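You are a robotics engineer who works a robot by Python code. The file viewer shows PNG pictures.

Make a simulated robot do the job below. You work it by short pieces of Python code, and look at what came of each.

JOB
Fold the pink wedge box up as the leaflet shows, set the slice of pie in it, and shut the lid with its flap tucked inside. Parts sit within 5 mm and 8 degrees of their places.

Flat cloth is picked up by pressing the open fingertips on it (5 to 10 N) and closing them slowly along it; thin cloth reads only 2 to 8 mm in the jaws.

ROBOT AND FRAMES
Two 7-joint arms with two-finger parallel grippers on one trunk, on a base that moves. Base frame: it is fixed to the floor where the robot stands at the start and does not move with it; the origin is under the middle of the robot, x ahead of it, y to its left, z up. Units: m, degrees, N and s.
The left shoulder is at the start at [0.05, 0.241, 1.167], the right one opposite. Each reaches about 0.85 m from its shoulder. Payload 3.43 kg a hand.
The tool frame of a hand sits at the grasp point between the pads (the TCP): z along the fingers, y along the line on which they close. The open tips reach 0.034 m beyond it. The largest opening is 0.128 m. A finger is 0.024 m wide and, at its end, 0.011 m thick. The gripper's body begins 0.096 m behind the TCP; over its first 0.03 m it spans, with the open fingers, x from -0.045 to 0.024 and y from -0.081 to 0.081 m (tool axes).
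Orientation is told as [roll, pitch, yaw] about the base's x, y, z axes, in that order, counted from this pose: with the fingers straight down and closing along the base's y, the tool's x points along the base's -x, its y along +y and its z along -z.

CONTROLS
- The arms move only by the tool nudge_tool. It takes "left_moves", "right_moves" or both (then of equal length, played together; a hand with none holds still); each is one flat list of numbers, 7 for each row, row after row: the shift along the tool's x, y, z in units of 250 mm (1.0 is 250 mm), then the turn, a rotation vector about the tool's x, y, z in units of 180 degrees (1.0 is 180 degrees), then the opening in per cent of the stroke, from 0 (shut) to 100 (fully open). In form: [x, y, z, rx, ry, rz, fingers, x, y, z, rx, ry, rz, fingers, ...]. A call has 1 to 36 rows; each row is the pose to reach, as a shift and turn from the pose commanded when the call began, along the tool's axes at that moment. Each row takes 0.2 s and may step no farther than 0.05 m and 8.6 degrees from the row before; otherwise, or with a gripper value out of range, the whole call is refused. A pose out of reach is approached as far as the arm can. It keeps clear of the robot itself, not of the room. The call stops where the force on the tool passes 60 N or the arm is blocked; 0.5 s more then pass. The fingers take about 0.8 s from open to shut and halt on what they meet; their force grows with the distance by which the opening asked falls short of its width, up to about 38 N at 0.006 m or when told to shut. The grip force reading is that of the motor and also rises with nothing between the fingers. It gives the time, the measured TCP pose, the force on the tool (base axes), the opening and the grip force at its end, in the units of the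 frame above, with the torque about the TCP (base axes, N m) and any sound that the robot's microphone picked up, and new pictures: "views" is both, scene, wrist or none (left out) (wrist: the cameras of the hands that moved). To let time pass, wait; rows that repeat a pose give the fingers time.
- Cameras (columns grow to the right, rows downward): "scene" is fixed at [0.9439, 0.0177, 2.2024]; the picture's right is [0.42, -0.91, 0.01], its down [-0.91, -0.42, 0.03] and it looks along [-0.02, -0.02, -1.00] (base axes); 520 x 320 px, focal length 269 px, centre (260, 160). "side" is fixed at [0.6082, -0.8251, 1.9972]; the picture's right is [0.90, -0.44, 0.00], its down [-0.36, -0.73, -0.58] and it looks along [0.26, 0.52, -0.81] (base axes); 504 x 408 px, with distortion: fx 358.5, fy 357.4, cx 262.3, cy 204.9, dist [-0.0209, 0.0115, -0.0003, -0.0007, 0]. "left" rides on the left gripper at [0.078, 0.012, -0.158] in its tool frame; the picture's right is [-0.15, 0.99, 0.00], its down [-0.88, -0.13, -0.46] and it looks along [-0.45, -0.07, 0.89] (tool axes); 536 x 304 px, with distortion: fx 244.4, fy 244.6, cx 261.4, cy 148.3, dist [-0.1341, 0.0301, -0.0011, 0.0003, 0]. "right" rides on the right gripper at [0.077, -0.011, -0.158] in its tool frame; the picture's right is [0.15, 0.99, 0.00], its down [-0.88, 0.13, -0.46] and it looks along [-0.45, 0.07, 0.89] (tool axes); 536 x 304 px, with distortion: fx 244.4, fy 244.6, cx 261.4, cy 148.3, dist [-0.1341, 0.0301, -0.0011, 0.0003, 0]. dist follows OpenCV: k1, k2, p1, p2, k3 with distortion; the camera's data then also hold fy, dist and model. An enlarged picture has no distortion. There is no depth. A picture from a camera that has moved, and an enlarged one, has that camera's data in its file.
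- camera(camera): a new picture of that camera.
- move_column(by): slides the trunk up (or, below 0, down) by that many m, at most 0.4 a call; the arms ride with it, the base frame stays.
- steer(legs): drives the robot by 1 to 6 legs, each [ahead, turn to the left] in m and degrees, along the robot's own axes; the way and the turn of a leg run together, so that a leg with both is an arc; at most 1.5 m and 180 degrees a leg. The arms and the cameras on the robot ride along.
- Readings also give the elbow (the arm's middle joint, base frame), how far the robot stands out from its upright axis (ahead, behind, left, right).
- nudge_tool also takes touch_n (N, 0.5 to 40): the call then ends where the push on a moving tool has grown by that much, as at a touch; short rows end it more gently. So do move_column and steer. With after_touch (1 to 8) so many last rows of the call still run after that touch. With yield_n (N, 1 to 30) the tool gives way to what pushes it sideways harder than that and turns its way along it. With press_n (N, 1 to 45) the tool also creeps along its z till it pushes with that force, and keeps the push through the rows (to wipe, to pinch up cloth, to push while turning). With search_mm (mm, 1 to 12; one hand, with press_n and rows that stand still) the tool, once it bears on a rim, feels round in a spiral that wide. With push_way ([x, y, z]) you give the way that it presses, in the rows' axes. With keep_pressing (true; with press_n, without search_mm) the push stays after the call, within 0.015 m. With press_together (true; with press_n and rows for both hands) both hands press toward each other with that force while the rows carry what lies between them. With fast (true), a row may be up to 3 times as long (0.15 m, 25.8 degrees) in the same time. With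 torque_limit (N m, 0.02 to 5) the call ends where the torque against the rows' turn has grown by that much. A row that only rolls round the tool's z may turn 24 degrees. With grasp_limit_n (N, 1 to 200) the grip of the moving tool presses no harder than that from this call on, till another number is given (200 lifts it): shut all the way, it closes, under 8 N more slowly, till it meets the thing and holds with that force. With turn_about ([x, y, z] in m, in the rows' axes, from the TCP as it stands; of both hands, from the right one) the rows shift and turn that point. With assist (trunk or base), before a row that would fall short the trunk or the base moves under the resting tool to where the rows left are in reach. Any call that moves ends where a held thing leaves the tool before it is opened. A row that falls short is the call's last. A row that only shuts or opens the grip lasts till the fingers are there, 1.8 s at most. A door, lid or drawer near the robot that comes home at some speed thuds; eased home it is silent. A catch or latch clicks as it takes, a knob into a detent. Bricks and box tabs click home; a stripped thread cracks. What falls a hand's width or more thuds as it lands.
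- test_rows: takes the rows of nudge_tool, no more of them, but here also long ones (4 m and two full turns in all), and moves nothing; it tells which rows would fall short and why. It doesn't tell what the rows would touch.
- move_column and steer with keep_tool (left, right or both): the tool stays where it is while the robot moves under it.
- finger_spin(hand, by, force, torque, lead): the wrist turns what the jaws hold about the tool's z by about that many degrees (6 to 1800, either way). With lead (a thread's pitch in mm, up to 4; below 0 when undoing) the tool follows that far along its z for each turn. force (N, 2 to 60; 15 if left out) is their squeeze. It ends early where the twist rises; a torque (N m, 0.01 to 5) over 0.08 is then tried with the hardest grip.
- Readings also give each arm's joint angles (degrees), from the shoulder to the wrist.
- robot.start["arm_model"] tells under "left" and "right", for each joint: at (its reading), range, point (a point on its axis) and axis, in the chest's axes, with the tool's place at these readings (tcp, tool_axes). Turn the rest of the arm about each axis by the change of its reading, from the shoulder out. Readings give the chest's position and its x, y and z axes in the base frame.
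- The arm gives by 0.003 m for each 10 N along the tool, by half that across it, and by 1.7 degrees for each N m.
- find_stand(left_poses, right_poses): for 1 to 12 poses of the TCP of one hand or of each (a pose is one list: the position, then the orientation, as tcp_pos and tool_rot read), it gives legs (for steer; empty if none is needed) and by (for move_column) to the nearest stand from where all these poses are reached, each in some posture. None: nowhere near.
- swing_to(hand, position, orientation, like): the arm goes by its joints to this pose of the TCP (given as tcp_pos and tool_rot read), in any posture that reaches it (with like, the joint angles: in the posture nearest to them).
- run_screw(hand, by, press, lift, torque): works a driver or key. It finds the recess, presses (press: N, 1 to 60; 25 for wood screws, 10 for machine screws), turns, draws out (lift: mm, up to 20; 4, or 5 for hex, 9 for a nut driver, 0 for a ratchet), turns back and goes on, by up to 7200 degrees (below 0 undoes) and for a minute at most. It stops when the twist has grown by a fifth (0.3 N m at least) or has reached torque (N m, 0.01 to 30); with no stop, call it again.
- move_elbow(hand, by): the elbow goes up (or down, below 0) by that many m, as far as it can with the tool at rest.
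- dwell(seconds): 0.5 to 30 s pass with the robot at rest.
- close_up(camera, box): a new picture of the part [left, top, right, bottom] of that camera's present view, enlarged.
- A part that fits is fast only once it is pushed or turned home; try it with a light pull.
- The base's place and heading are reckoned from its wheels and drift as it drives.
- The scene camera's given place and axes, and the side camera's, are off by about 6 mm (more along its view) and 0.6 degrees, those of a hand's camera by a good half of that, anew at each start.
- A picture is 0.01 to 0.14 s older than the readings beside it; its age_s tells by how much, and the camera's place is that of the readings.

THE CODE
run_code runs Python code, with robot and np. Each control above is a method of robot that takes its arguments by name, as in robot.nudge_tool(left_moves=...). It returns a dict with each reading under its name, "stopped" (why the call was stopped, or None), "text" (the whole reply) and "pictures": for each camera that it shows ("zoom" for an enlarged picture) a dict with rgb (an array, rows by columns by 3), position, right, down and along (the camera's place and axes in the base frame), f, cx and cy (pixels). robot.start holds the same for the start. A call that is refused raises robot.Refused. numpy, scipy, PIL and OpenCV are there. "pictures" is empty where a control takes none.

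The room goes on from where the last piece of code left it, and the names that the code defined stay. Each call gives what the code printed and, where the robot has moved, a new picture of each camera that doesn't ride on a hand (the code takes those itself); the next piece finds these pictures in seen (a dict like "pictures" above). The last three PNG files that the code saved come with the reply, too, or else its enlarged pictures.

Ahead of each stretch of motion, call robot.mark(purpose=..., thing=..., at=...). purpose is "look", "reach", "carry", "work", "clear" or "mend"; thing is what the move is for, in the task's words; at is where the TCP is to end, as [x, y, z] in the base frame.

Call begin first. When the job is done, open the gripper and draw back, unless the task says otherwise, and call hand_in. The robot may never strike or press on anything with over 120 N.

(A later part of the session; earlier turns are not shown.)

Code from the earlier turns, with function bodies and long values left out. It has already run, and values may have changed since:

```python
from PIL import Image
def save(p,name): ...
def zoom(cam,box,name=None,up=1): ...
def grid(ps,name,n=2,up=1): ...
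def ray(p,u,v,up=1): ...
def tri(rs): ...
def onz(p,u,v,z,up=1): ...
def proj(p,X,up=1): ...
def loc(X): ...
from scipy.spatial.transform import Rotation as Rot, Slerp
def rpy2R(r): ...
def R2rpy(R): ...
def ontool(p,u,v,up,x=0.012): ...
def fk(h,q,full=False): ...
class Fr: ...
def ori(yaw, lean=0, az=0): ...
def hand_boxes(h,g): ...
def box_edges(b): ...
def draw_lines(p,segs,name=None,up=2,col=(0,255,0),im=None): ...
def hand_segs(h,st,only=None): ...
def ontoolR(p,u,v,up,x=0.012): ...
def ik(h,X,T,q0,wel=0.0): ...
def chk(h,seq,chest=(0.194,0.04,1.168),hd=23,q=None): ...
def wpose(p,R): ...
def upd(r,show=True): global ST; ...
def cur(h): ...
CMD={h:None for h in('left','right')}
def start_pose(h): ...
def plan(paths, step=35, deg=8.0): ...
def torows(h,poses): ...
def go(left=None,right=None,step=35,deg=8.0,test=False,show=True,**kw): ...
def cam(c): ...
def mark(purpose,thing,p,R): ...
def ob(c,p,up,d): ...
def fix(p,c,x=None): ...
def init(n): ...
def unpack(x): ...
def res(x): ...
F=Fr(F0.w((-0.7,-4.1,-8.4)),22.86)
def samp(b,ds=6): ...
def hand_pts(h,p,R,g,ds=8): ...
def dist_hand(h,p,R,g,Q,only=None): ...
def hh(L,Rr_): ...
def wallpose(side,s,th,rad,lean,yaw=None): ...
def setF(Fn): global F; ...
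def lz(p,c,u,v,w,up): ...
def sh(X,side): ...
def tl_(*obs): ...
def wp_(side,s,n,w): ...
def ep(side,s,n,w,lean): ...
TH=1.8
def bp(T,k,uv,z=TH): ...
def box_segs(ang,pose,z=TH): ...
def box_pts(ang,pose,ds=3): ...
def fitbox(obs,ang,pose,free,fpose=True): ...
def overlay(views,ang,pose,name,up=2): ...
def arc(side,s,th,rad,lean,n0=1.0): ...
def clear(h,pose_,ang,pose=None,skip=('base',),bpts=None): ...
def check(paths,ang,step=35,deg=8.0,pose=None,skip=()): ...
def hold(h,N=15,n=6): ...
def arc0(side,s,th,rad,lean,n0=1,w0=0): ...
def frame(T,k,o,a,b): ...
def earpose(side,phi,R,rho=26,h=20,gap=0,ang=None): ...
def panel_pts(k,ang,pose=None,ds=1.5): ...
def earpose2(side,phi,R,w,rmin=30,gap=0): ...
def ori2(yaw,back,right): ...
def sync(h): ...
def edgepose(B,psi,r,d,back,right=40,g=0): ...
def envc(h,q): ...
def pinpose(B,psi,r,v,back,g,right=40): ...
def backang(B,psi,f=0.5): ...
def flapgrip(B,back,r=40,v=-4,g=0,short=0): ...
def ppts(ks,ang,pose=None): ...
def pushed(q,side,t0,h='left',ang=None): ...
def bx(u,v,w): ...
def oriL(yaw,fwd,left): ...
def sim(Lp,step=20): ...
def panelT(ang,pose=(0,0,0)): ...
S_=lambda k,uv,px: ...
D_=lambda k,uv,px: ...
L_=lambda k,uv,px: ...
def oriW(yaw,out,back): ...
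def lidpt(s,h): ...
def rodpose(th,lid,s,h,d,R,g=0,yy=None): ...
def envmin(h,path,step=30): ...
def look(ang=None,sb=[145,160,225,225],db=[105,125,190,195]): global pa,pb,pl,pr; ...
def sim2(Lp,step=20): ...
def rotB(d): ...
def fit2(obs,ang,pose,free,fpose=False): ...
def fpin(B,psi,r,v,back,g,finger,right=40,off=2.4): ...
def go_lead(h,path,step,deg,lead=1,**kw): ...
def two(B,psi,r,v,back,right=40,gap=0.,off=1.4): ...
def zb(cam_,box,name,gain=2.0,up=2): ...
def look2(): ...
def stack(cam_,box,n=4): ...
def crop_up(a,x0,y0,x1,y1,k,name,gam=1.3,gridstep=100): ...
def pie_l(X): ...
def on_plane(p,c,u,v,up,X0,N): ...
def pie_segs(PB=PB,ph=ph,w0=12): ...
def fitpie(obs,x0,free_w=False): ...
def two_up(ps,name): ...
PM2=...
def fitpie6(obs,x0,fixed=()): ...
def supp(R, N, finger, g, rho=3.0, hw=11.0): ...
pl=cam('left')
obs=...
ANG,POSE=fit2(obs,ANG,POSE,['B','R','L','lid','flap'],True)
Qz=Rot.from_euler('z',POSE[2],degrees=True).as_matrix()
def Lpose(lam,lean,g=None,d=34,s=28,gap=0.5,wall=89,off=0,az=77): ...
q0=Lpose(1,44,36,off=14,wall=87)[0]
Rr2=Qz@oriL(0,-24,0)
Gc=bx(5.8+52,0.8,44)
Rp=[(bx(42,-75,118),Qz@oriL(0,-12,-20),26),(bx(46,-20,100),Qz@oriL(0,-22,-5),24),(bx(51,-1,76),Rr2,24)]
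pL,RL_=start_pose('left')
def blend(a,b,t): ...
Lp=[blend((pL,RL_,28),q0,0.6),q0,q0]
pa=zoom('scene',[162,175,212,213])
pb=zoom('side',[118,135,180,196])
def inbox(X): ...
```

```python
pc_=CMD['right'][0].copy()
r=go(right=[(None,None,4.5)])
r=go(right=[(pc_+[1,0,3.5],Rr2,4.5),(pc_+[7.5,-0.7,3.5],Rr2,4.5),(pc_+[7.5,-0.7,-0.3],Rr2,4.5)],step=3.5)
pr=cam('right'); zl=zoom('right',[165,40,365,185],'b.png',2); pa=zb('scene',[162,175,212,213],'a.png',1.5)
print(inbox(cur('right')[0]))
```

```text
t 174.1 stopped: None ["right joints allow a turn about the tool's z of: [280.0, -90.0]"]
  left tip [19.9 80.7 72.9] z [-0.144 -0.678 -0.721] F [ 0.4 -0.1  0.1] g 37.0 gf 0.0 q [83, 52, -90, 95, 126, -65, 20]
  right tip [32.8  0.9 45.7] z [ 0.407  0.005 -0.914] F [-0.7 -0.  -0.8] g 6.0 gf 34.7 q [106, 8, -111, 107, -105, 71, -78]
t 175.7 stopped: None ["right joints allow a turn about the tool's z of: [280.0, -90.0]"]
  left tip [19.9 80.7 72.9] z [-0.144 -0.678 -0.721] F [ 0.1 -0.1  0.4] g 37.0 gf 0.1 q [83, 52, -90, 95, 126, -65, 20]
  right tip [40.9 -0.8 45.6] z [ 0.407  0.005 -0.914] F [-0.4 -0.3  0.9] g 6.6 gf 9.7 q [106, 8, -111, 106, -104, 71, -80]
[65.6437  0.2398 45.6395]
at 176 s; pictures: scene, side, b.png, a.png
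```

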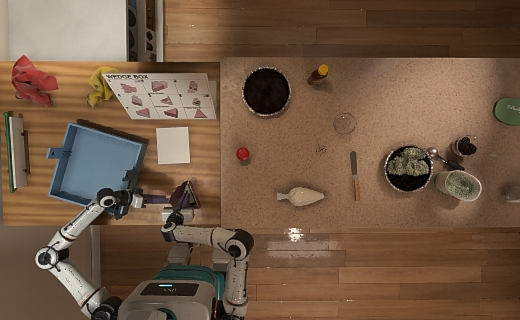

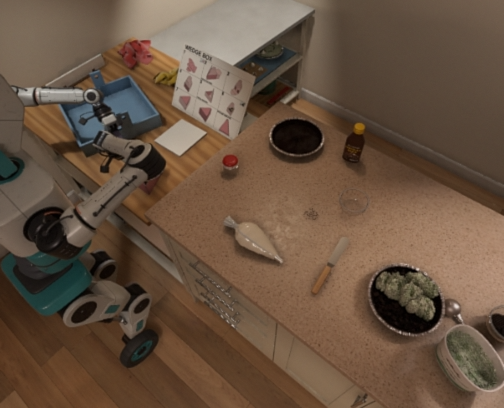

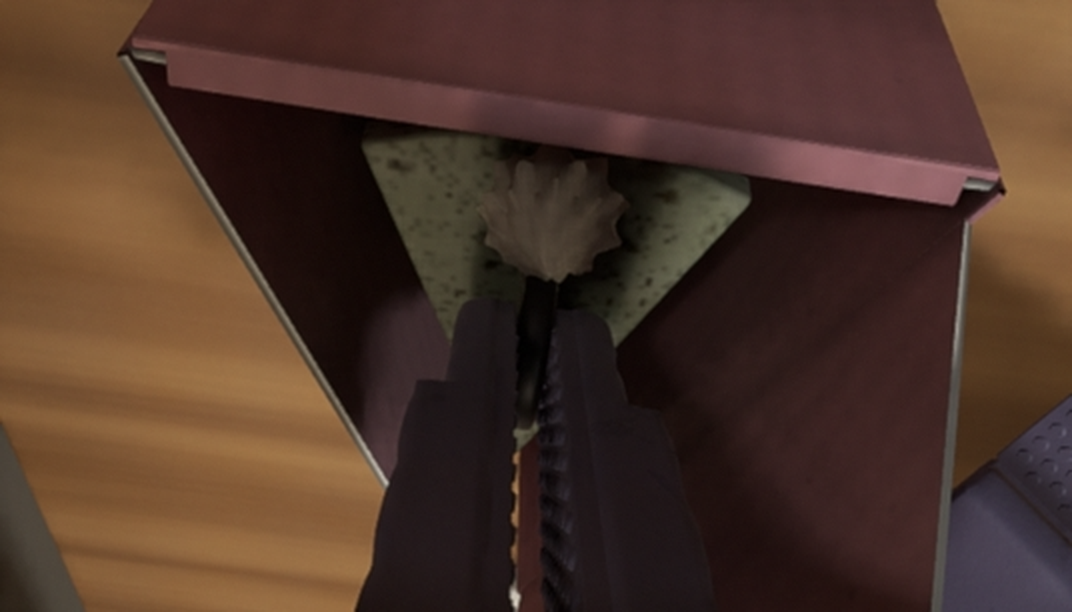

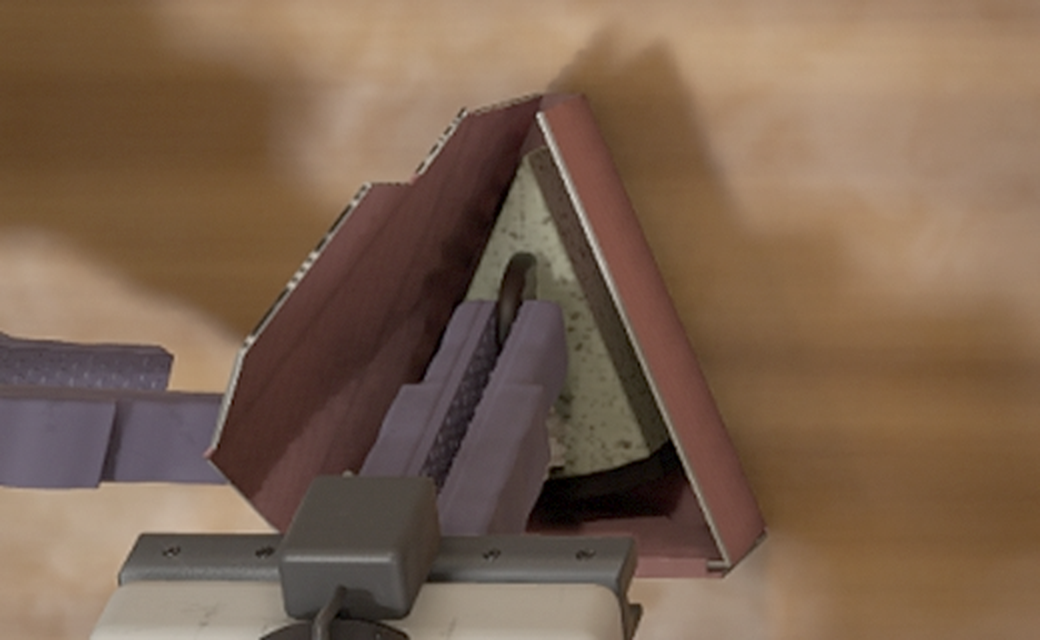

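```python
fs=np.array([47.2,-122.6]); fs/=np.linalg.norm(fs); fr=np.array([-fs[1],fs[0]]); fo=np.array([113,195.])
def Rpose(lam,phi,r,lean,s=38,g=30,off=0,wall=89,yaw=0):
    T=panelT({**ANG,'L':wall,'lid':lam,'flap':phi},POSE); X=bp(T,'flap',fo+fs*s+fr*r,0); N=-T['flap'][0][:,2]
    R=Qz@ori(yaw,lean,-90+yaw); return (X+N*off-supp(R,N,1,g),R,g)
def corners(lam,phi,wall=89):
    T=panelT({**ANG,'L':wall,'lid':lam,'flap':phi},POSE); Rw,tw=T['R']; o=[]
    for uv in[(168.9,134.4),(146.2,192.1)]:
        X=bp(T,'flap',uv,0); o.append((round((Rw.T@(X-tw))[2]-TH,1),round(X[2]-63.5,1)))
    return o   # (inside of wall, above its top)
RS=[(45,2,25,14),(47,16,25,16),(52,32,24.6,18),(52,50,24.2,20),(48,68,18.5,23),(45,86,17.8,26),(44,102,17.2,29),(46,112,16.8,32),(56,112,16.8,34),(66,109,16.8,36)]
for a in RS:
    q=Rpose(*a); lam=a[0]; ql=Lpose(max(45,lam if a[1]>100 else 45),56-(max(45,lam if a[1]>100 else 45)-45)*0.95)[0]
    print(a,inbox(q[0]).round(),corners(*a[:2]),clear('right',q,{**ANG,'L':89,'lid':a[0],'flap':a[1]})[:2],hh(ql,q))
Rw0=Rpose(45,2,25,14,off=14); print(inbox(Rw0[0]))
Ro=[(bx(58,-1,76),Rr2,22),(bx(56,-25,112),Qz@oriL(0,-14,-6),26),(bx(56,-62,140),Qz@oriL(0,-4,-12),30)]
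Lp5=[Lpose(8,48,37)[0],Lpose(20,52,38)[0],Lpose(33,55,40)[0],Lpose(45,56)[0]]
print([ (q[0].round(),round(q[2])) for q in Lp5],Lpose(45,56)[1],envmin('left',Lp5))
go(right=Ro+[Rw0]+[Rpose(*a) for a in RS],test=True); go(left=Lp5,test=True)
print([clear('right',Ro[-1],{**ANG,'lid':l})[0] for l in(10,20,30,40,47)])
```

```text
(45, 2, 25, 14) [ 74. -49. 124.] [(np.float64(-6.2), np.float64(50.1)), (np.float64(5.1), np.float64(82.0))] [(-0.1, 'tipp', 'flap'), (17.3, 'tipp', 'lid')] (61.4, 'tipp', 'tipm')
(47, 16, 25, 16) [ 71. -55. 117.] [(np.float64(-10.5), np.float64(42.6)), (np.float64(-0.0), np.float64(73.6))] [(-0.6, 'tipp', 'flap'), (15.7, 'tipp', 'lid')] (61.1, 'tipp', 'tipm')
(52, 32, 24.6, 18) [ 67. -61. 104.] [(np.float64(-14.1), np.float64(30.1)), (np.float64(-5.5), np.float64(58.3))] [(-1.0, 'tipp', 'flap'), (14.5, 'tipp', 'lid')] (60.3, 'tipp', 'tipm')
(52, 50, 24.2, 20) [ 63. -60.  97.] [(np.float64(-12.3), np.float64(21.8)), (np.float64(-3.8), np.float64(50.1))] [(-1.3, 'tipp', 'flap'), (14.7, 'tipp', 'lid')] (57.6, 'tipp', 'tipm')
(48, 68, 18.5, 23) [ 60. -56.  95.] [(np.float64(-6.8), np.float64(18.6)), (np.float64(3.2), np.float64(49.4))] [(-1.6, 'tipp', 'flap'), (15.9, 'tipp', 'lid')] (53.3, 'tipp', 'tipm')
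(45, 86, 17.8, 26) [ 58. -50.  94.] [(np.float64(0.5), np.float64(15.5)), (np.float64(11.6), np.float64(48.0))] [(-1.4, 'tipp', 'flap'), (14.1, 'tipp', 'lid')] (47.8, 'tipp', 'tipm')
(44, 102, 17.2, 29) [ 56. -45.  92.] [(np.float64(7.9), np.float64(12.5)), (np.float64(19.3), np.float64(45.5))] [(-1.4, 'tipp', 'flap'), (11.5, 'tipp', 'lid')] (43.1, 'tipp', 'tipm')
(46, 112, 16.8, 32) [ 54. -43.  88.] [(np.float64(12.5), np.float64(9.1)), (np.float64(23.0), np.float64(41.1))] [(-1.5, 'tipp', 'flap'), (10.0, 'tipp', 'lid')] (40.6, 'tipp', 'tipm')
(56, 112, 16.8, 34) [ 51. -48.  75.] [(np.float64(11.4), np.float64(0.3)), (np.float64(18.1), np.float64(26.4))] [(-1.3, 'tipp', 'flap'), (11.0, 'tipp', 'lid')] (41.0, 'tipp', 'tipm')
(66, 109, 16.8, 36) [ 50. -52.  62.] [(np.float64(9.9), np.float64(-8.5)), (np.float64(13.5), np.float64(10.8))] [(-1.2, 'tipp', 'flap'), (7.2, 'tipp', 'R')] (42.1, 'tipp', 'tipm')
[ 78.4241 -40.2027 134.3701]
[(array([11., 61., 74.]), 37), (array([ 8., 53., 72.]), 38), (array([ 5., 46., 68.]), 40), (array([ 4., 37., 68.]), 43)] [-3.8 53.4 51.6] {'counter': (191.3, 'tipm'), 'table': (88.1, 'tipp'), 'tray': (27.7, 'wrist'), 'pie': (143.3, 'body')}
16 rows: every row is in reach
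4 rows: every row is in reach
[(57.8, 'tipp', 'flap'), (41.0, 'tipp', 'flap'), (23.6, 'tipp', 'flap'), (7.7, 'tipp', 'flap'), (-1.5, 'tipp', 'flap')]
at 176 s; pictures: scene, side
```

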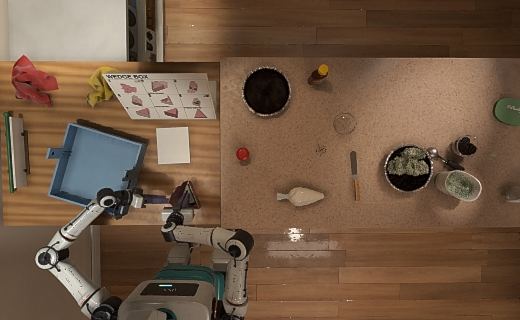

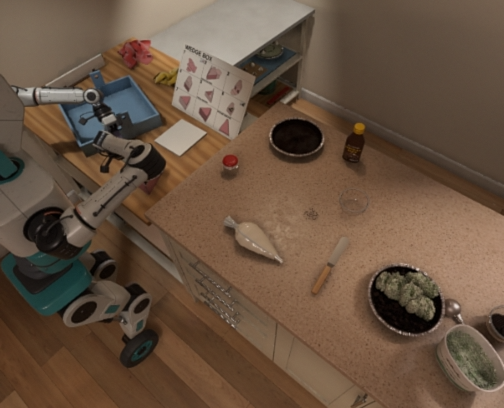

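```python
Ro=[(None,None,19),(bx(61,-2,76),Rr2,20),(bx(68,-25,112),Qz@oriL(0,-14,-6),25),(bx(88,-62,146),Qz@oriL(0,-2,-12),30)]
print([clear('right',Ro[-1],{**ANG,'lid':l})[0] for l in(10,20,30,36,42,48)]); check({'right':Ro},ANG,step=25)
mark('clear','slice of pie',Ro[-1][0],Ro[-1][1])
r=go(right=Ro,step=25)
pa=zoom('scene',[162,175,212,213]); pb=zoom('side',[118,135,180,196]); two_up([pa,pb],'a.png')
```

```text
[(48.5, 'tipp', 'flap'), (35.9, 'tipp', 'flap'), (22.1, 'tipp', 'flap'), (15.2, 'tipp', 'flap'), (14.4, 'tipp', 'flap'), (20.1, 'tipp', 'flap')]
0 ('right', (11.3, 'tipm', 'R')) (33.5, 'finp', 'tipm')
1 ('right', (11.7, 'tipm', 'R')) (35.7, 'finp', 'tipm')
2 ('right', (17.0, 'tipp', 'lid')) (41.0, 'tipp', 'tipm')
3 ('right', (26.3, 'tipm', 'R')) (51.2, 'tipp', 'tipm')
4 ('right', (35.8, 'tipp', 'lid')) (64.4, 'tipp', 'tipm')
5 ('right', (44.4, 'tipp', 'flap')) (80.3, 'tipp', 'tipm')
6 ('right', (53.0, 'tipp', 'flap')) (97.3, 'tipp', 'tipm')
7 ('right', (62.9, 'tipp', 'flap')) (115.0, 'tipp', 'tipm')
t 178.0 stopped: None ["right joints allow a turn about the tool's z of: [320.0, -50.0]"]
  left tip [19.8 80.9 73.1] z [-0.142 -0.679 -0.721] F [-0.3 -0.2 -0.2] g 37.0 gf 0.1 q [83, 52, -90, 95, 126, -65, 20]
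  right tip [ 65.8 -63.7 149.4] z [ 0.033  0.215 -0.976] F [ 0.8 -0.3 -0.1] g 30.6 gf 0.2 q [107, 26, -97, 89, -71, 79, -120]
at 178 s; pictures: scene, side, a.png
```

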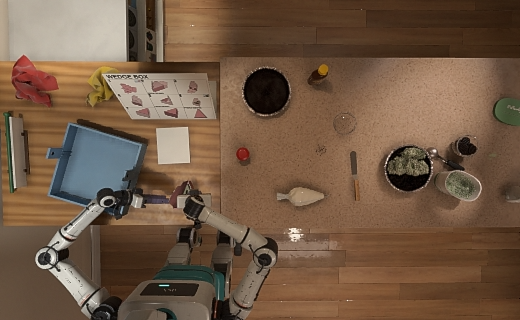

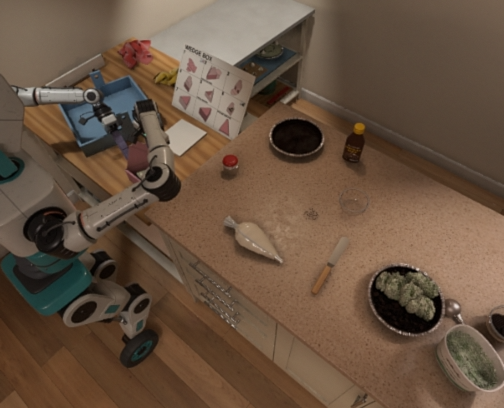

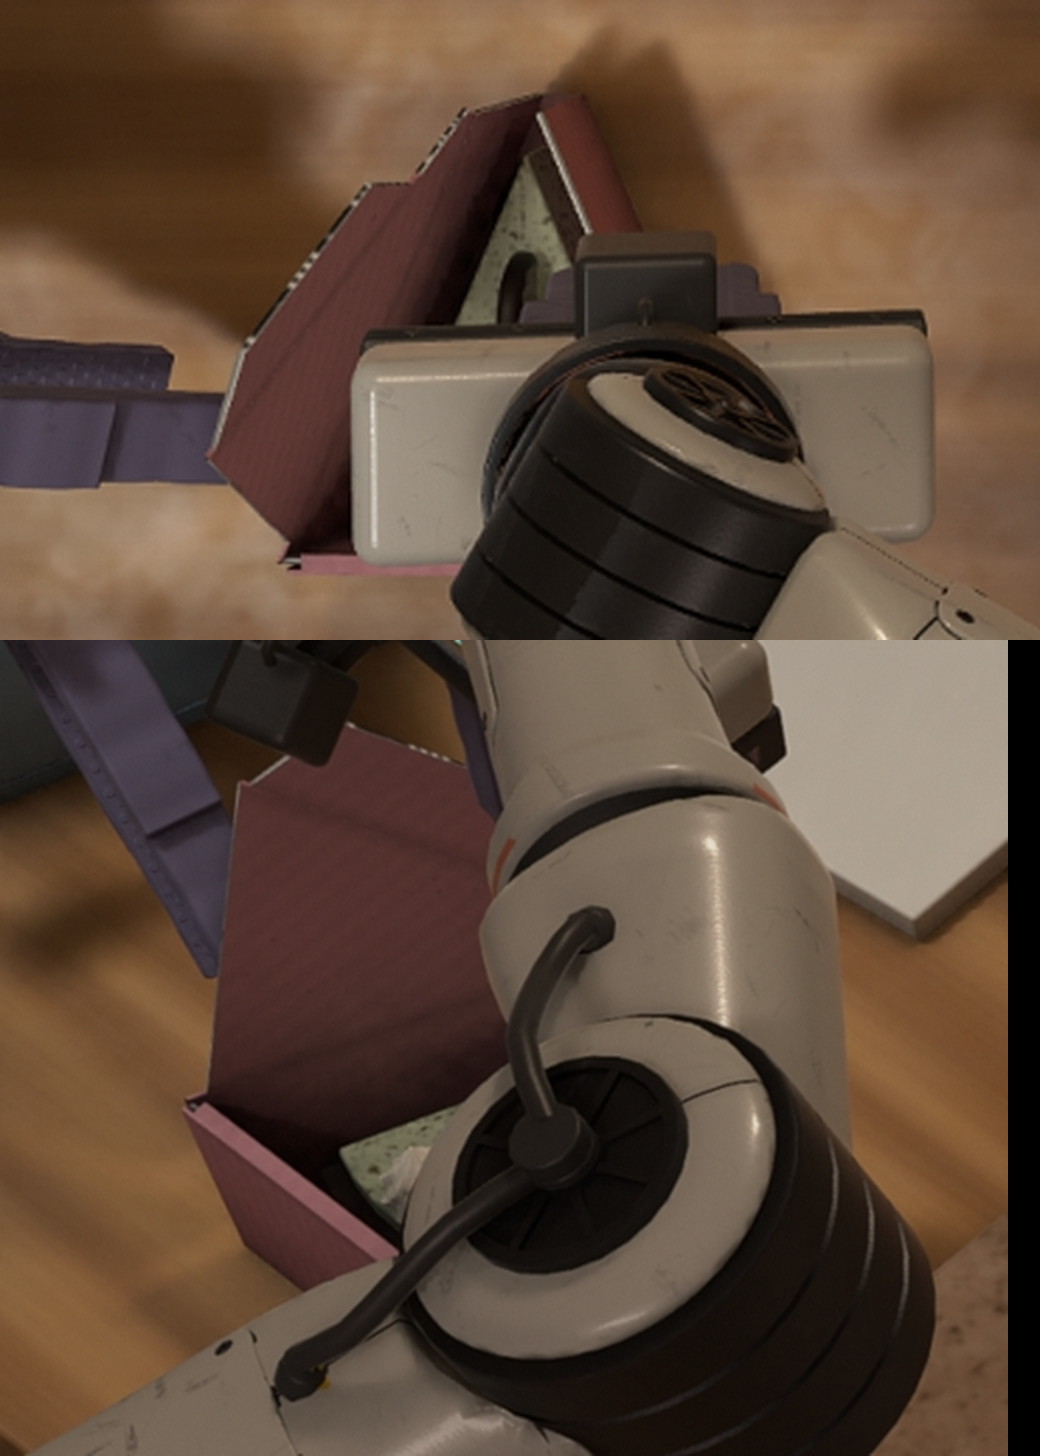

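```python
pr=cam('right'); a=np.asarray(pr['rgb']).astype(float); a=(255*(a/255)**(1/1.5)).astype(np.uint8); Image.fromarray(a).resize((1072,608),Image.LANCZOS).save('b.png')
xp=fitpie6([(pa,'scene','tip',(528,157)),(pb,'side','Lt',(338,1150-640)),(pb,'side','Lc',(320,1172-640))],[13,0,2,0,0,0],fixed=(2,4,5))
for k in PM2: print(k,proj(fix(pr,'right'),F.w(bx(*(xp[:3]+Rot.from_euler('z',xp[3],degrees=True).apply(PM2[k])))),2).round())
```

```text
box frame u,v,h,yaw,pitch,roll [13.7  1.7  2.  -0.8  0.   0. ] res 0.2
tip [575. 217.]
tipb [561. 199.]
Lt [658.  91.]
Rt [549.  72.]
Lc [661.  80.]
Rc [543.  57.]
Rb [532.  53.]
Lb [642.  74.]
at 178 s; pictures: b.png
```

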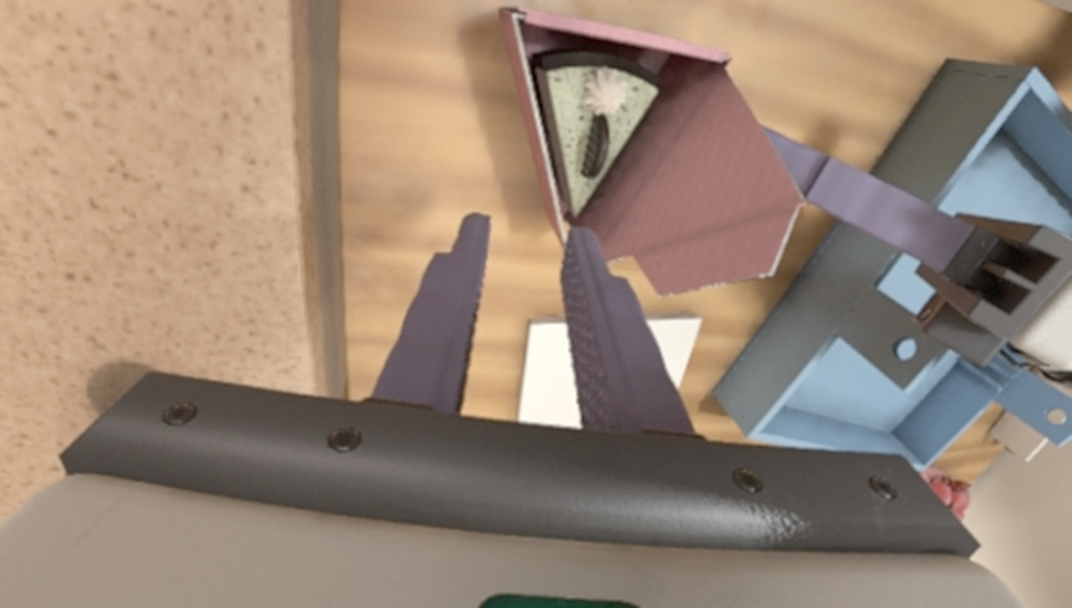

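```python
mark('work','lid of the box',Lp5[-1][0],Lp5[-1][1])
r=go_lead('left',Lp5,6,4)
def look3(ang=None):
    global pa,pb,pl,pr
    pa=zoom('scene',[162,175,212,213]); pb=zoom('side',[118,135,180,196]); pl=cam('left'); pr=cam('right')
    if ang is None: two_up([pa,pb],'a.png'); grid([pl,pr],'b.png',1,2)
    else: overlay([(pa,'scene'),(pb,'side')],ang,POSE,'a.png',2); overlay([(pl,'left'),(pr,'right')],ang,POSE,'b.png',2)
look3({**ANG,'L':89,'lid':45,'flap':2})
```

```text
t 180.3 stopped: None ["left joints allow a turn about the tool's z of: [190.0, -180.0]"]
  left tip [ 3.9 35.6 68.6] z [-0.174 -0.812 -0.558] F [ 0.9  0.4 -0.5] g 43.0 gf 0.1 q [74, 50, -87, 95, 134, -58, 12]
  right tip [ 66.1 -63.7 149.1] z [ 0.037  0.214 -0.976] F [-0.1  0.2  0.4] g 30.6 gf 0.0 q [107, 26, -97, 89, -71, 79, -119]
at 180 s; pictures: scene, side, a.png, b.png
```

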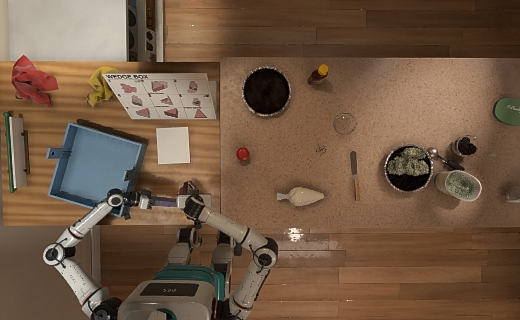

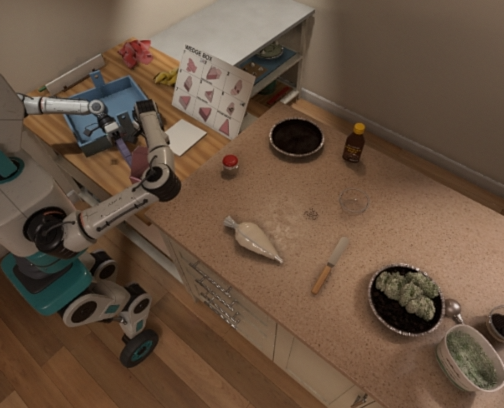

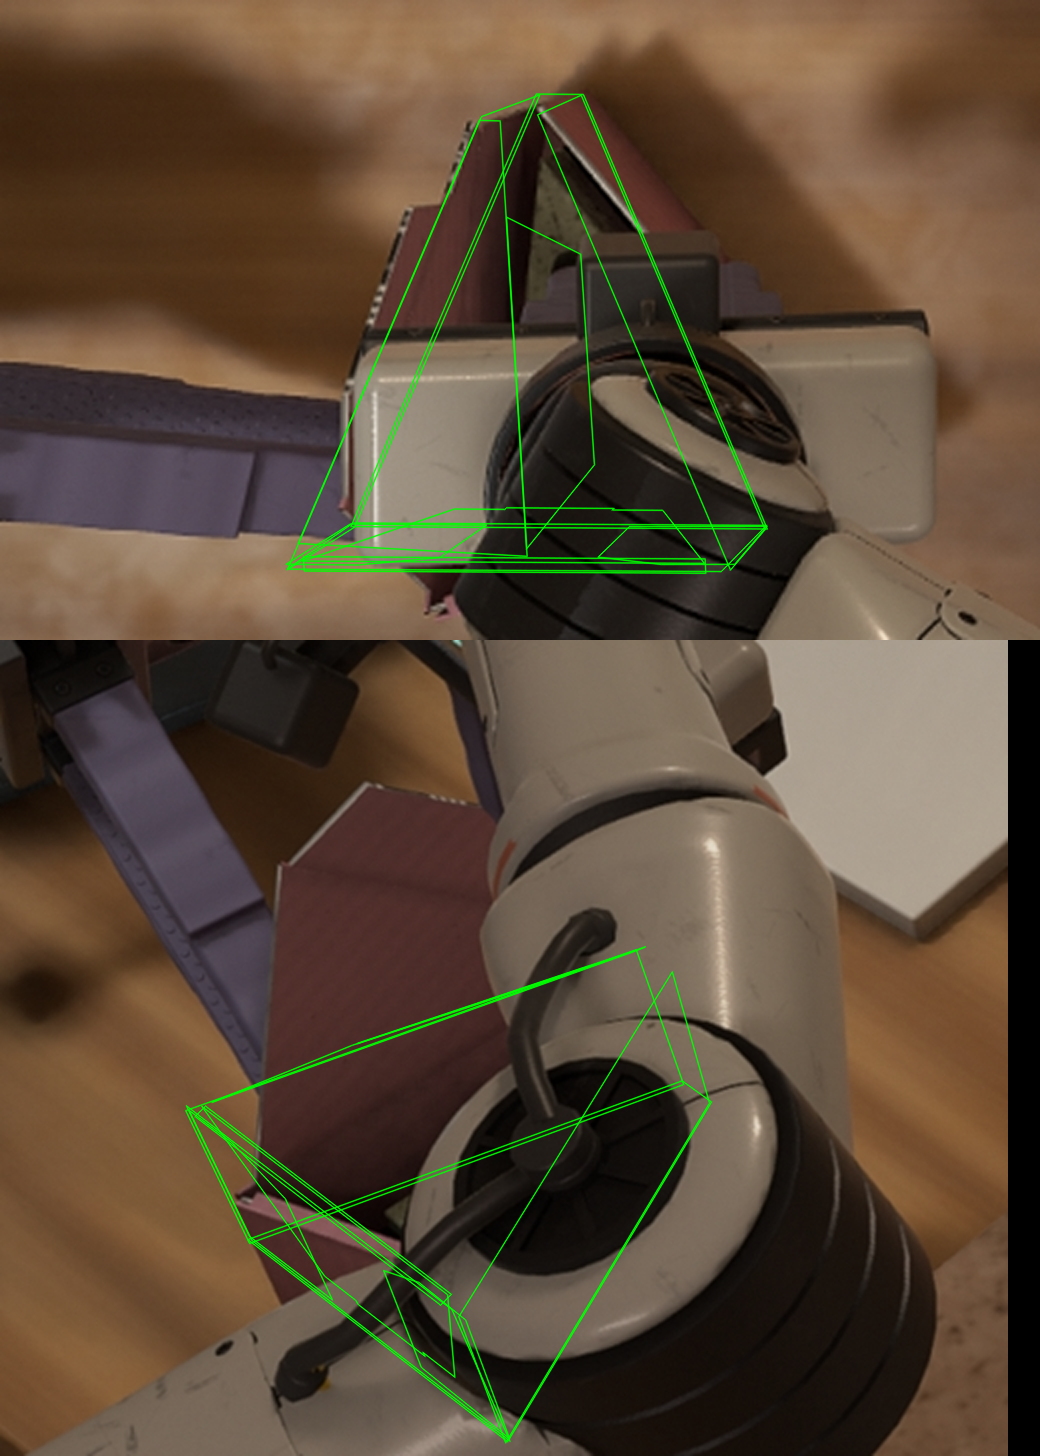

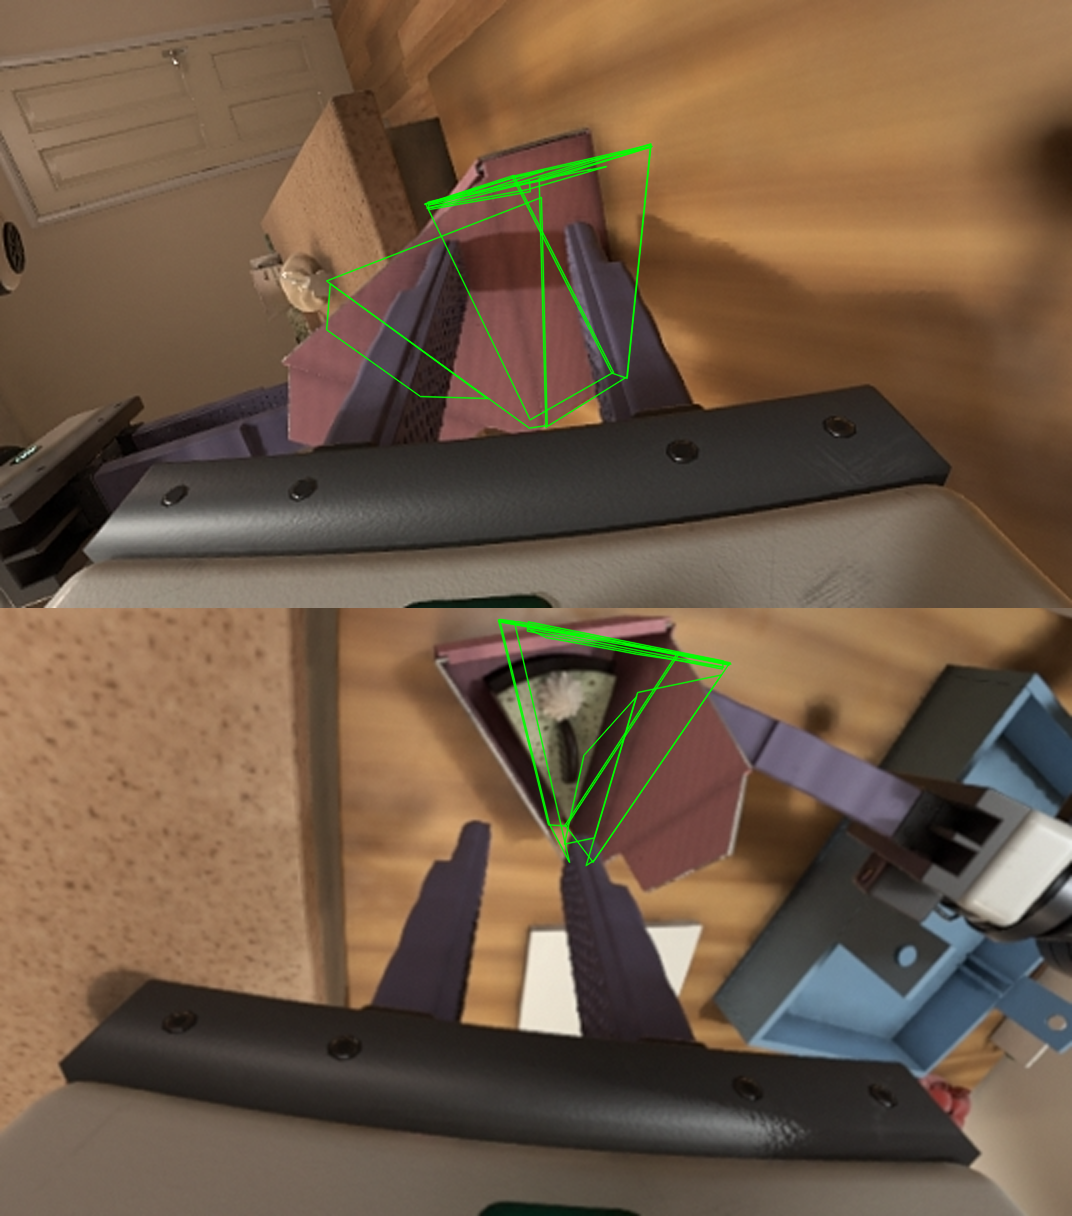

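```python
two_up([pa,pb],'a.png'); grid([pl,pr],'b.png',1,2)
obs=[(pa,'scene',2,'lid',(113,195),(341,506)),(pa,'scene',2,'B',(-64.2,61.6),(436,620)),(pa,'scene',2,'R',(154.4,-64.7),(537,106)),(pa,'scene',2,'flap',(168.9,134.4),(408,208)),(pa,'scene',2,'L',(24.2,119.2),(425,613)),
(pb,'side',2,'lid',(113,195),(280,864-640)),(pb,'side',2,'B',(-64.2,61.6),(235,1196-640)),(pb,'side',2,'flap',(146.2,192.1),(366,784-640)),(pr,'right',2,'R',(24.4,-119.7),(437,660-608)),(pr,'right',2,'lid',(113,195),(751,768-608)),(pr,'right',2,'flap',(168.9,134.4),(645,890-608)),(pr,'right',2,'flap',(146.2,192.1),(731,854-608)),(pl,'left',2,'base',(0,62),(588,131)),(pl,'left',2,'lid',(113,195),(284,361)),(pl,'left',2,'L',(24.2,119.2),(481,164))]
ANG,POSE=fit2(obs,ANG,(-22,-40,19),['R','L','lid','flap'],True)
xp=fitpie6([(pa,'scene','tip',(541,153)),(pr,'right','Lt',(615,675-608)),(pr,'right','Rt',(496,696-608))],[13,0,2,0,0,0],fixed=(2,4,5))
```

```text
{'R': 87.2, 'L': 90.5, 'eL': 113.0, 'eR': 113.0, 'B': 89.8, 'strip': 78.0, 'in': 100.0, 'lid': -1.3, 'flap': 0.6, 'pitch': 0.1} [-19.6 -40.   17.6] res [0.1 0.5 0.2 0.2 0.5 0.2 0.2 0.1 0.1 1.7 2.  0.3 0.2 1.4 3.2]
box frame u,v,h,yaw,pitch,roll [14.3  1.1  2.   0.1  0.   0. ] res 1.4
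at 180 s; pictures: a.png, b.png
```

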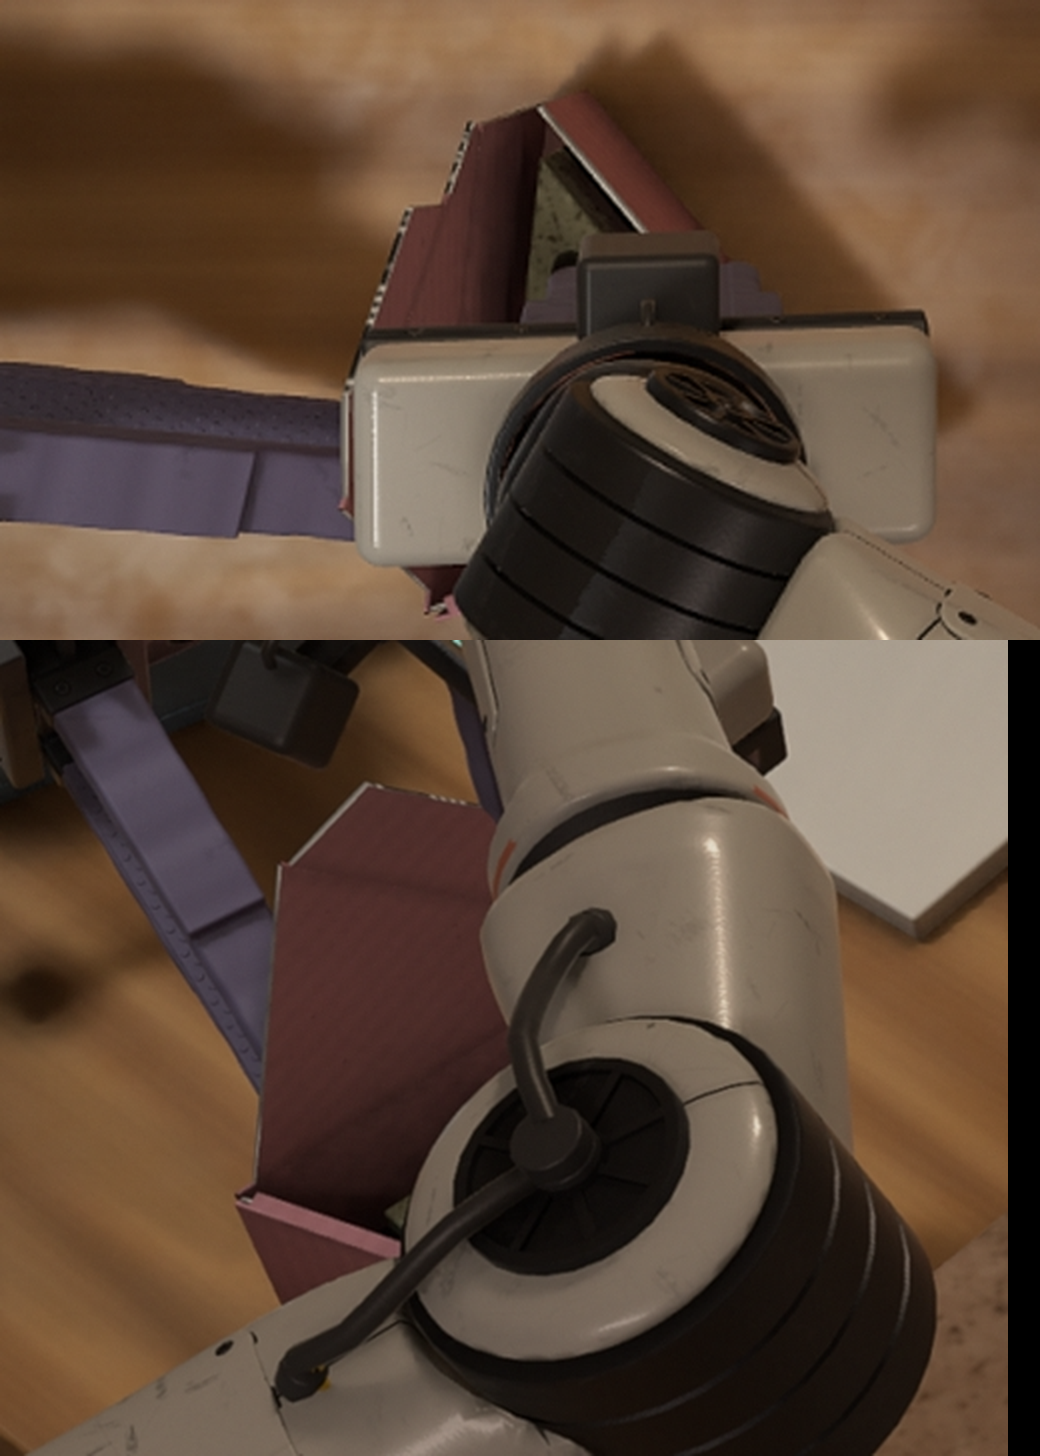

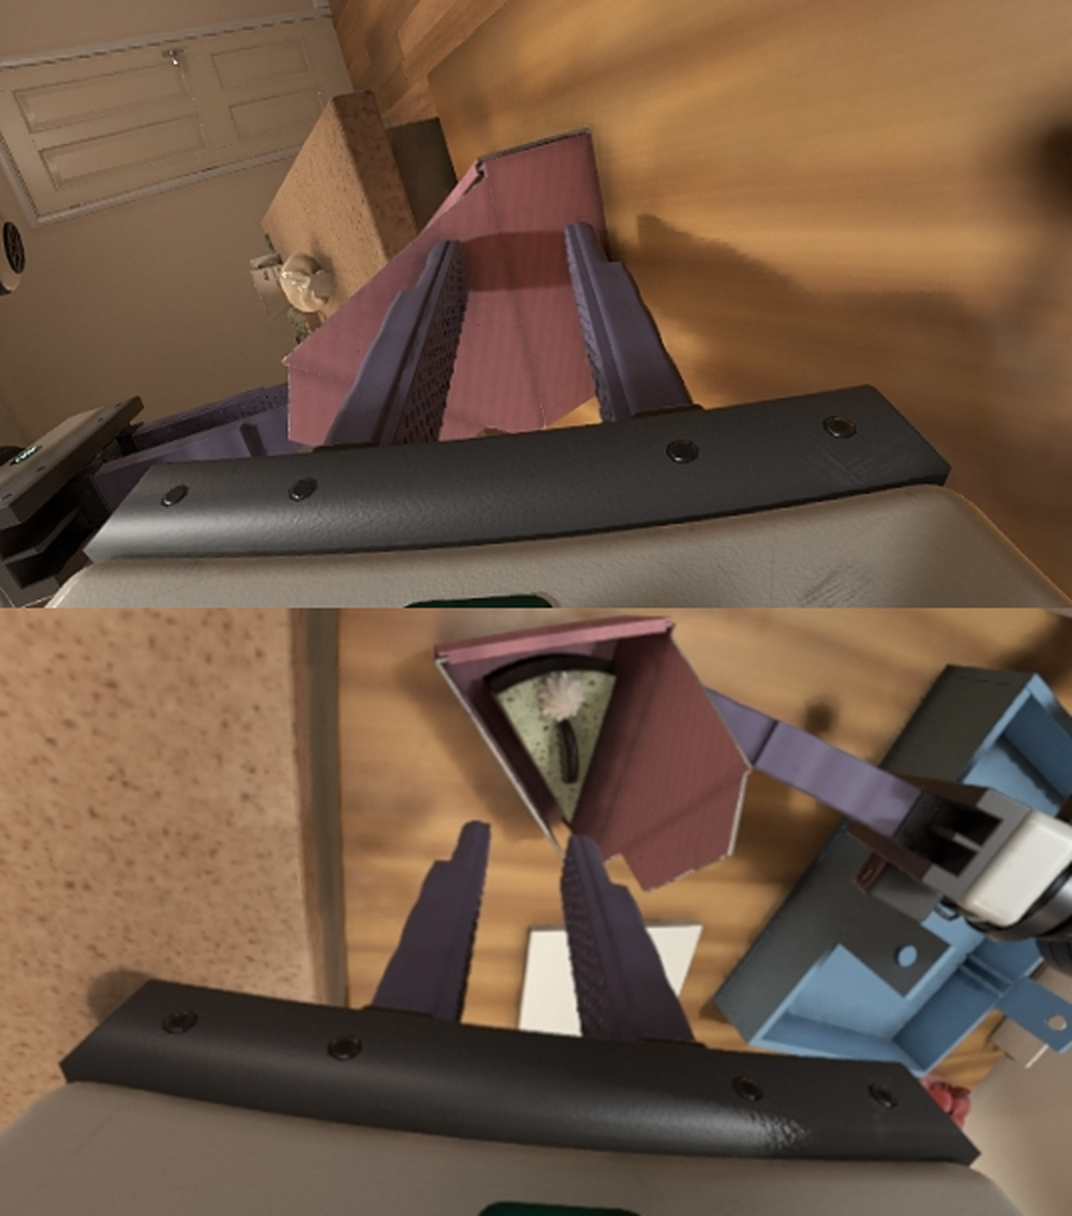

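```python
Qz=Rot.from_euler('z',POSE[2],degrees=True).as_matrix()
Rh=Qz@oriL(0,-14,42)
ph_=bx(-6.0,8,69.5)
print((ph_+np.array([[sx*11,sy*10.5,-2.5] for sx in(1,-1) for sy in(1,-1)])@Rh.T-[POSE[0],POSE[1],0])@Qz)
Lh=[(bx(22,72,78),blend((0,cur('left')[1],0),(0,Rh,0),0.35)[1],25),(bx(-8,56,82),blend((0,cur('left')[1],0),(0,Rh,0),0.75)[1],4),(bx(-7.5,12,78),Rh,0)]
def Rpose(lam,phi,r,lean,g=40,s=38,off=0,wall=91.5,yaw=0):
    T=panelT({**ANG,'L':wall,'lid':lam,'flap':phi},POSE); X=bp(T,'flap',fo+fs*s+fr*r,0); N=-T['flap'][0][:,2]
    R=Qz@ori(yaw,lean,-90+yaw); return (X+N*off-supp(R,N,-1,g),R,g)
RS=[(0,1,23,0,16),(15,2,23.5,3,20),(30,4,24,6,26),(43,10,24,9,32),(49,22,24,12,38),(52,36,23.6,14,40),(51,52,19,16,40),(48,68,18,17,40),(45,86,17.6,18,40),(45,100,17.3,18,40),(50,106,17.2,18,40),(58,106,17.2,14,40),(66,105,17.2,8,40)]
ql=(ph_,Rh,0)
for a in RS:
    q=Rpose(*a); an={**ANG,'L':91.5,'lid':a[0],'flap':a[1]}
    print(a,inbox(q[0]).round(),np.array(corners(*a[:2],91.5)).ravel(),dist_hand('right',*q,ppts(['lid','flap'],an),only=lambda k:k[-1]=='p'),dist_hand('right',*q,ppts(['R'],an))[0],hh(ql,q),dist_hand('left',*ql,ppts(['lid'],an))[0])
Rw0=Rpose(-1,1,23,0,16,off=7,wall=90.5); print(inbox(Rw0[0]),inbox(cur('right')[0]))
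Ra=[(bx(108,-15,172),Qz@ori(-11,8,-90),24),(bx(110,28,174),Qz@ori(-3,3,-90),16),(Rw0[0]+[0,0,12],Rw0[1],16)]
check({'left':Lh+[(ph_,Rh,0)],'right':Ra+[Rw0]},ANG,step=20)
go(left=Lh+[(ph_,Rh,0)],right=Ra+[Rw0],test=True); go(right=Ra+[Rw0]+[Rpose(*a) for a in RS],test=True); print(envmin('left',Lh))
```

```text
[[-15.423   17.4758  61.8244]
 [-18.8224   1.8698  75.4587]
 [  5.9235  17.4758  67.1466]
 [  2.5241   1.8698  80.781 ]]
(0, 1, 23, 0, 16) [ 96.  40. 151.] [ 26.2  69.9  58.7 114.2] (22.7, 'tipp') 95.5 (77.3, 'finp', 'blk') 17.5
(15, 2, 23.5, 3, 20) [ 87.  19. 149.] [ 13.1  67.   37.6 109.5] (24.3, 'tipp') 87.2 (78.4, 'finp', 'blk') 15.1
(30, 4, 24, 6, 26) [ 78.   1. 141.] [ 0.4 58.9 17.3 96.8] (25.6, 'tipp') 75.2 (75.9, 'tipp', 'finm') 11.1
(43, 10, 24, 9, 32) [ 70. -14. 128.] [-10.1  46.5   1.   78.3] (24.4, 'tipp') 60.4 (66.9, 'tipp', 'finm') 7.9
(49, 22, 24, 12, 38) [ 66. -19. 119.] [-15.2  35.3  -6.4  63.8] (22.7, 'tipp') 49.1 (61.7, 'tipp', 'tipm') 6.6
(52, 36, 23.6, 14, 40) [ 63. -22. 110.] [-16.6  25.5  -8.9  52.2] (18.4, 'tipp') 40.0 (56.2, 'tipp', 'tipm') 5.9
(51, 52, 19, 16, 40) [ 61. -23. 107.] [-14.1  19.2  -6.1  46.6] (13.9, 'tipp') 35.7 (53.7, 'tipp', 'tipm') 6.2
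(48, 68, 18, 17, 40) [ 59. -19. 108.] [-9.1 15.9 -0.1 45.2] (13.3, 'tipp') 35.2 (51.7, 'tipp', 'tipm') 6.8
(45, 86, 17.6, 18, 40) [ 57. -14. 108.] [-1.8 13.   8.3 44.1] (13.4, 'tipp') 35.2 (49.6, 'tipp', 'tipm') 7.5
(45, 100, 17.3, 18, 40) [ 55. -11. 106.] [ 4.5  9.6 14.5 40.7] (13.4, 'tipp') 33.2 (46.6, 'tipp', 'tipm') 7.5
(50, 106, 17.2, 18, 40) [ 53. -12. 100.] [ 6.8  4.  14.9 32.2] (11.9, 'tipp') 26.6 (42.7, 'tipp', 'tipm') 6.4
(58, 106, 17.2, 14, 40) [ 51. -16.  88.] [ 6.4 -3.4 11.7 19.7] (6.2, 'tipp') 17.1 (37.7, 'tipp', 'tipm') 4.7
(66, 105, 17.2, 8, 40) [ 50. -18.  75.] [  6.2 -10.8   9.2   6.8] (-1.0, 'tipp') 7.6 (33.4, 'tipp', 'tipm') 3.2
[100.2555  50.2757 150.6498] [ 74.5559 -48.4503 149.1096]
0 ('left', (3.2, 'tipm', 'lid')) ('right', (34.9, 'tipp', 'flap')) (93.9, 'tipp', 'tipm')
1 ('left', (3.3, 'tipm', 'lid')) ('right', (24.7, 'tipp', 'flap')) (100.7, 'tipp', 'finm')
2 ('left', (3.5, 'tipm', 'lid')) ('right', (21.6, 'tipp', 'flap')) (109.6, 'tipp', 'finm')
3 ('left', (-0.3, 'tipm', 'lid')) ('right', (15.0, 'tipp', 'flap')) (107.2, 'tipp', 'finm')
4 ('left', (3.7, 'tipm', 'lid')) ('right', (12.9, 'tipp', 'flap')) (106.8, 'finp', 'body')
5 ('left', (8.0, 'tipp', 'lid')) ('right', (12.7, 'tipm', 'flap')) (108.5, 'body', 'body')
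6 ('left', (8.0, 'tipp', 'lid')) ('right', (7.0, 'tipm', 'flap')) (97.4, 'body', 'wrist')
7 ('left', (7.6, 'tipp', 'B')) ('right', (2.2, 'tipm', 'flap')) (86.9, 'finp', 'blk')
8 ('left', (7.1, 'tipp', 'B')) ('right', (5.9, 'tipm', 'flap')) (81.4, 'finp', 'blk')
9 ('left', (-1.0, 'tipp', 'B')) ('right', (5.9, 'tipm', 'flap')) (77.9, 'cam', 'body')
7 rows: every row is in reach
19 rows: every row is in reach
{'counter': (130.9, 'tipm'), 'table': (75.8, 'tipp'), 'tray': (66.4, 'wrist'), 'pie': (172.8, 'body')}
at 180 s; pictures: scene, side
```

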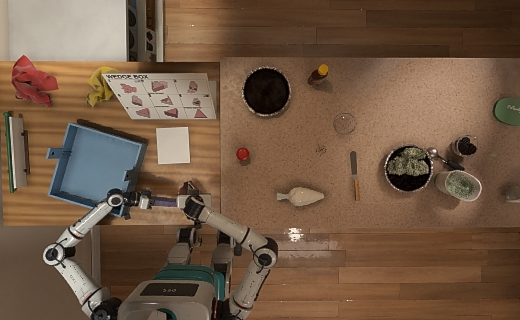

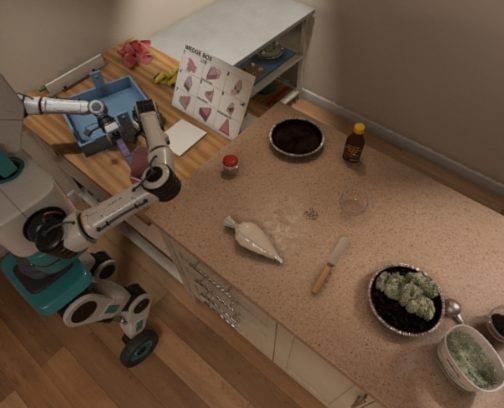

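```python
Rl_=cur('left')[1]
Lh=[(bx(20,80,78),blend((0,Rl_,0),(0,Rh,0),0.35)[1],20),(bx(-14,60,84),blend((0,Rl_,0),(0,Rh,0),0.75)[1],0),(bx(-7.3,9,75),Rh,0)]
Ra=[(bx(108,-10,175),Qz@ori(-11,8,-90),24),(bx(108,42,177),Qz@ori(-3,3,-90),16),(Rw0[0]+[0,1,2],Rw0[1],16)]
check({'left':Lh,'right':Ra},ANG,step=20)
mark('mend','back wall of the box',Lh[-1][0],Rh)
r=go(left=Lh,right=Ra,step=20)
r=go(left=[(bx(-7,8,62),Rh,0)],step=2.5,touch_n=8)
print(inbox(cur('left')[0]))
look3()
```

```text
0 ('left', (5.0, 'tipm', 'lid')) ('right', (36.6, 'tipp', 'flap')) (94.0, 'tipp', 'tipm')
1 ('left', (7.2, 'tipm', 'lid')) ('right', (27.4, 'tipp', 'flap')) (101.0, 'tipp', 'finm')
2 ('left', (9.4, 'tipm', 'lid')) ('right', (20.3, 'tipp', 'flap')) (107.1, 'tipp', 'finm')
3 ('left', (12.0, 'tipm', 'lid')) ('right', (20.5, 'tipp', 'flap')) (115.5, 'tipp', 'finm')
4 ('left', (6.5, 'tipm', 'lid')) ('right', (15.2, 'tipp', 'flap')) (110.1, 'finp', 'body')
5 ('left', (10.1, 'tipm', 'lid')) ('right', (14.7, 'tipm', 'flap')) (105.9, 'finp', 'body')
6 ('left', (13.9, 'tipp', 'B')) ('right', (11.8, 'tipm', 'flap')) (108.0, 'body', 'wrist')
7 ('left', (10.2, 'tipp', 'B')) ('right', (5.3, 'tipm', 'flap')) (95.0, 'finp', 'blk')
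8 ('left', (7.2, 'tipp', 'B')) ('right', (5.0, 'tipm', 'flap')) (85.4, 'finp', 'blk')
9 ('left', (4.1, 'tipp', 'B')) ('right', (6.9, 'tipm', 'flap')) (75.4, 'cam', 'body')
t 182.9 stopped: None ["left joints allow a turn about the tool's z of: [360.0, -120.0]", "right joints allow a turn about the tool's z of: [300.0, -40.0]"]
  left tip [-30.  -34.1  74. ] z [ 0.372 -0.587 -0.719] F [ 0.9 -1.2 -0.6] g 0.0 gf 26.0 q [86, 43, -99, 135, 48, -50, 118]
  right tip [ 59.8  39.3 153.1] z [ 0.002 -0.005 -1.   ] F [ 0.1 -0.  -0.1] g 15.3 gf 0.0 q [107, -2, -97, 64, -71, 90, -132]
t 184.8 stopped: stopped in row 6 (left hand): the force on the tool changed by as much as was asked; the commanded pose now lies on the row's line, as far along as the tool got ["left joints allow a turn about the tool's z of: [360.0, -120.0]", "stopped in row 6 (left hand): the force on the tool changed by as much as was asked; the commanded pose now lies on the row's line, as far along as the tool got"]
  left tip [-28.2 -36.8  66.7] z [ 0.376 -0.588 -0.716] F [-0.8 -0.   1.7] g 0.0 gf 25.7 q [84, 43, -99, 134, 46, -49, 118]
  right tip [ 59.7  39.  153.2] z [ 0.003 -0.004 -1.   ] F [-0.9  0.3 -0.4] g 15.3 gf 0.1 q [107, -2, -97, 64, -71, 90, -132]
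[-7.2695  5.6749 66.6597]
at 185 s; pictures: scene, side, a.png, b.png
```

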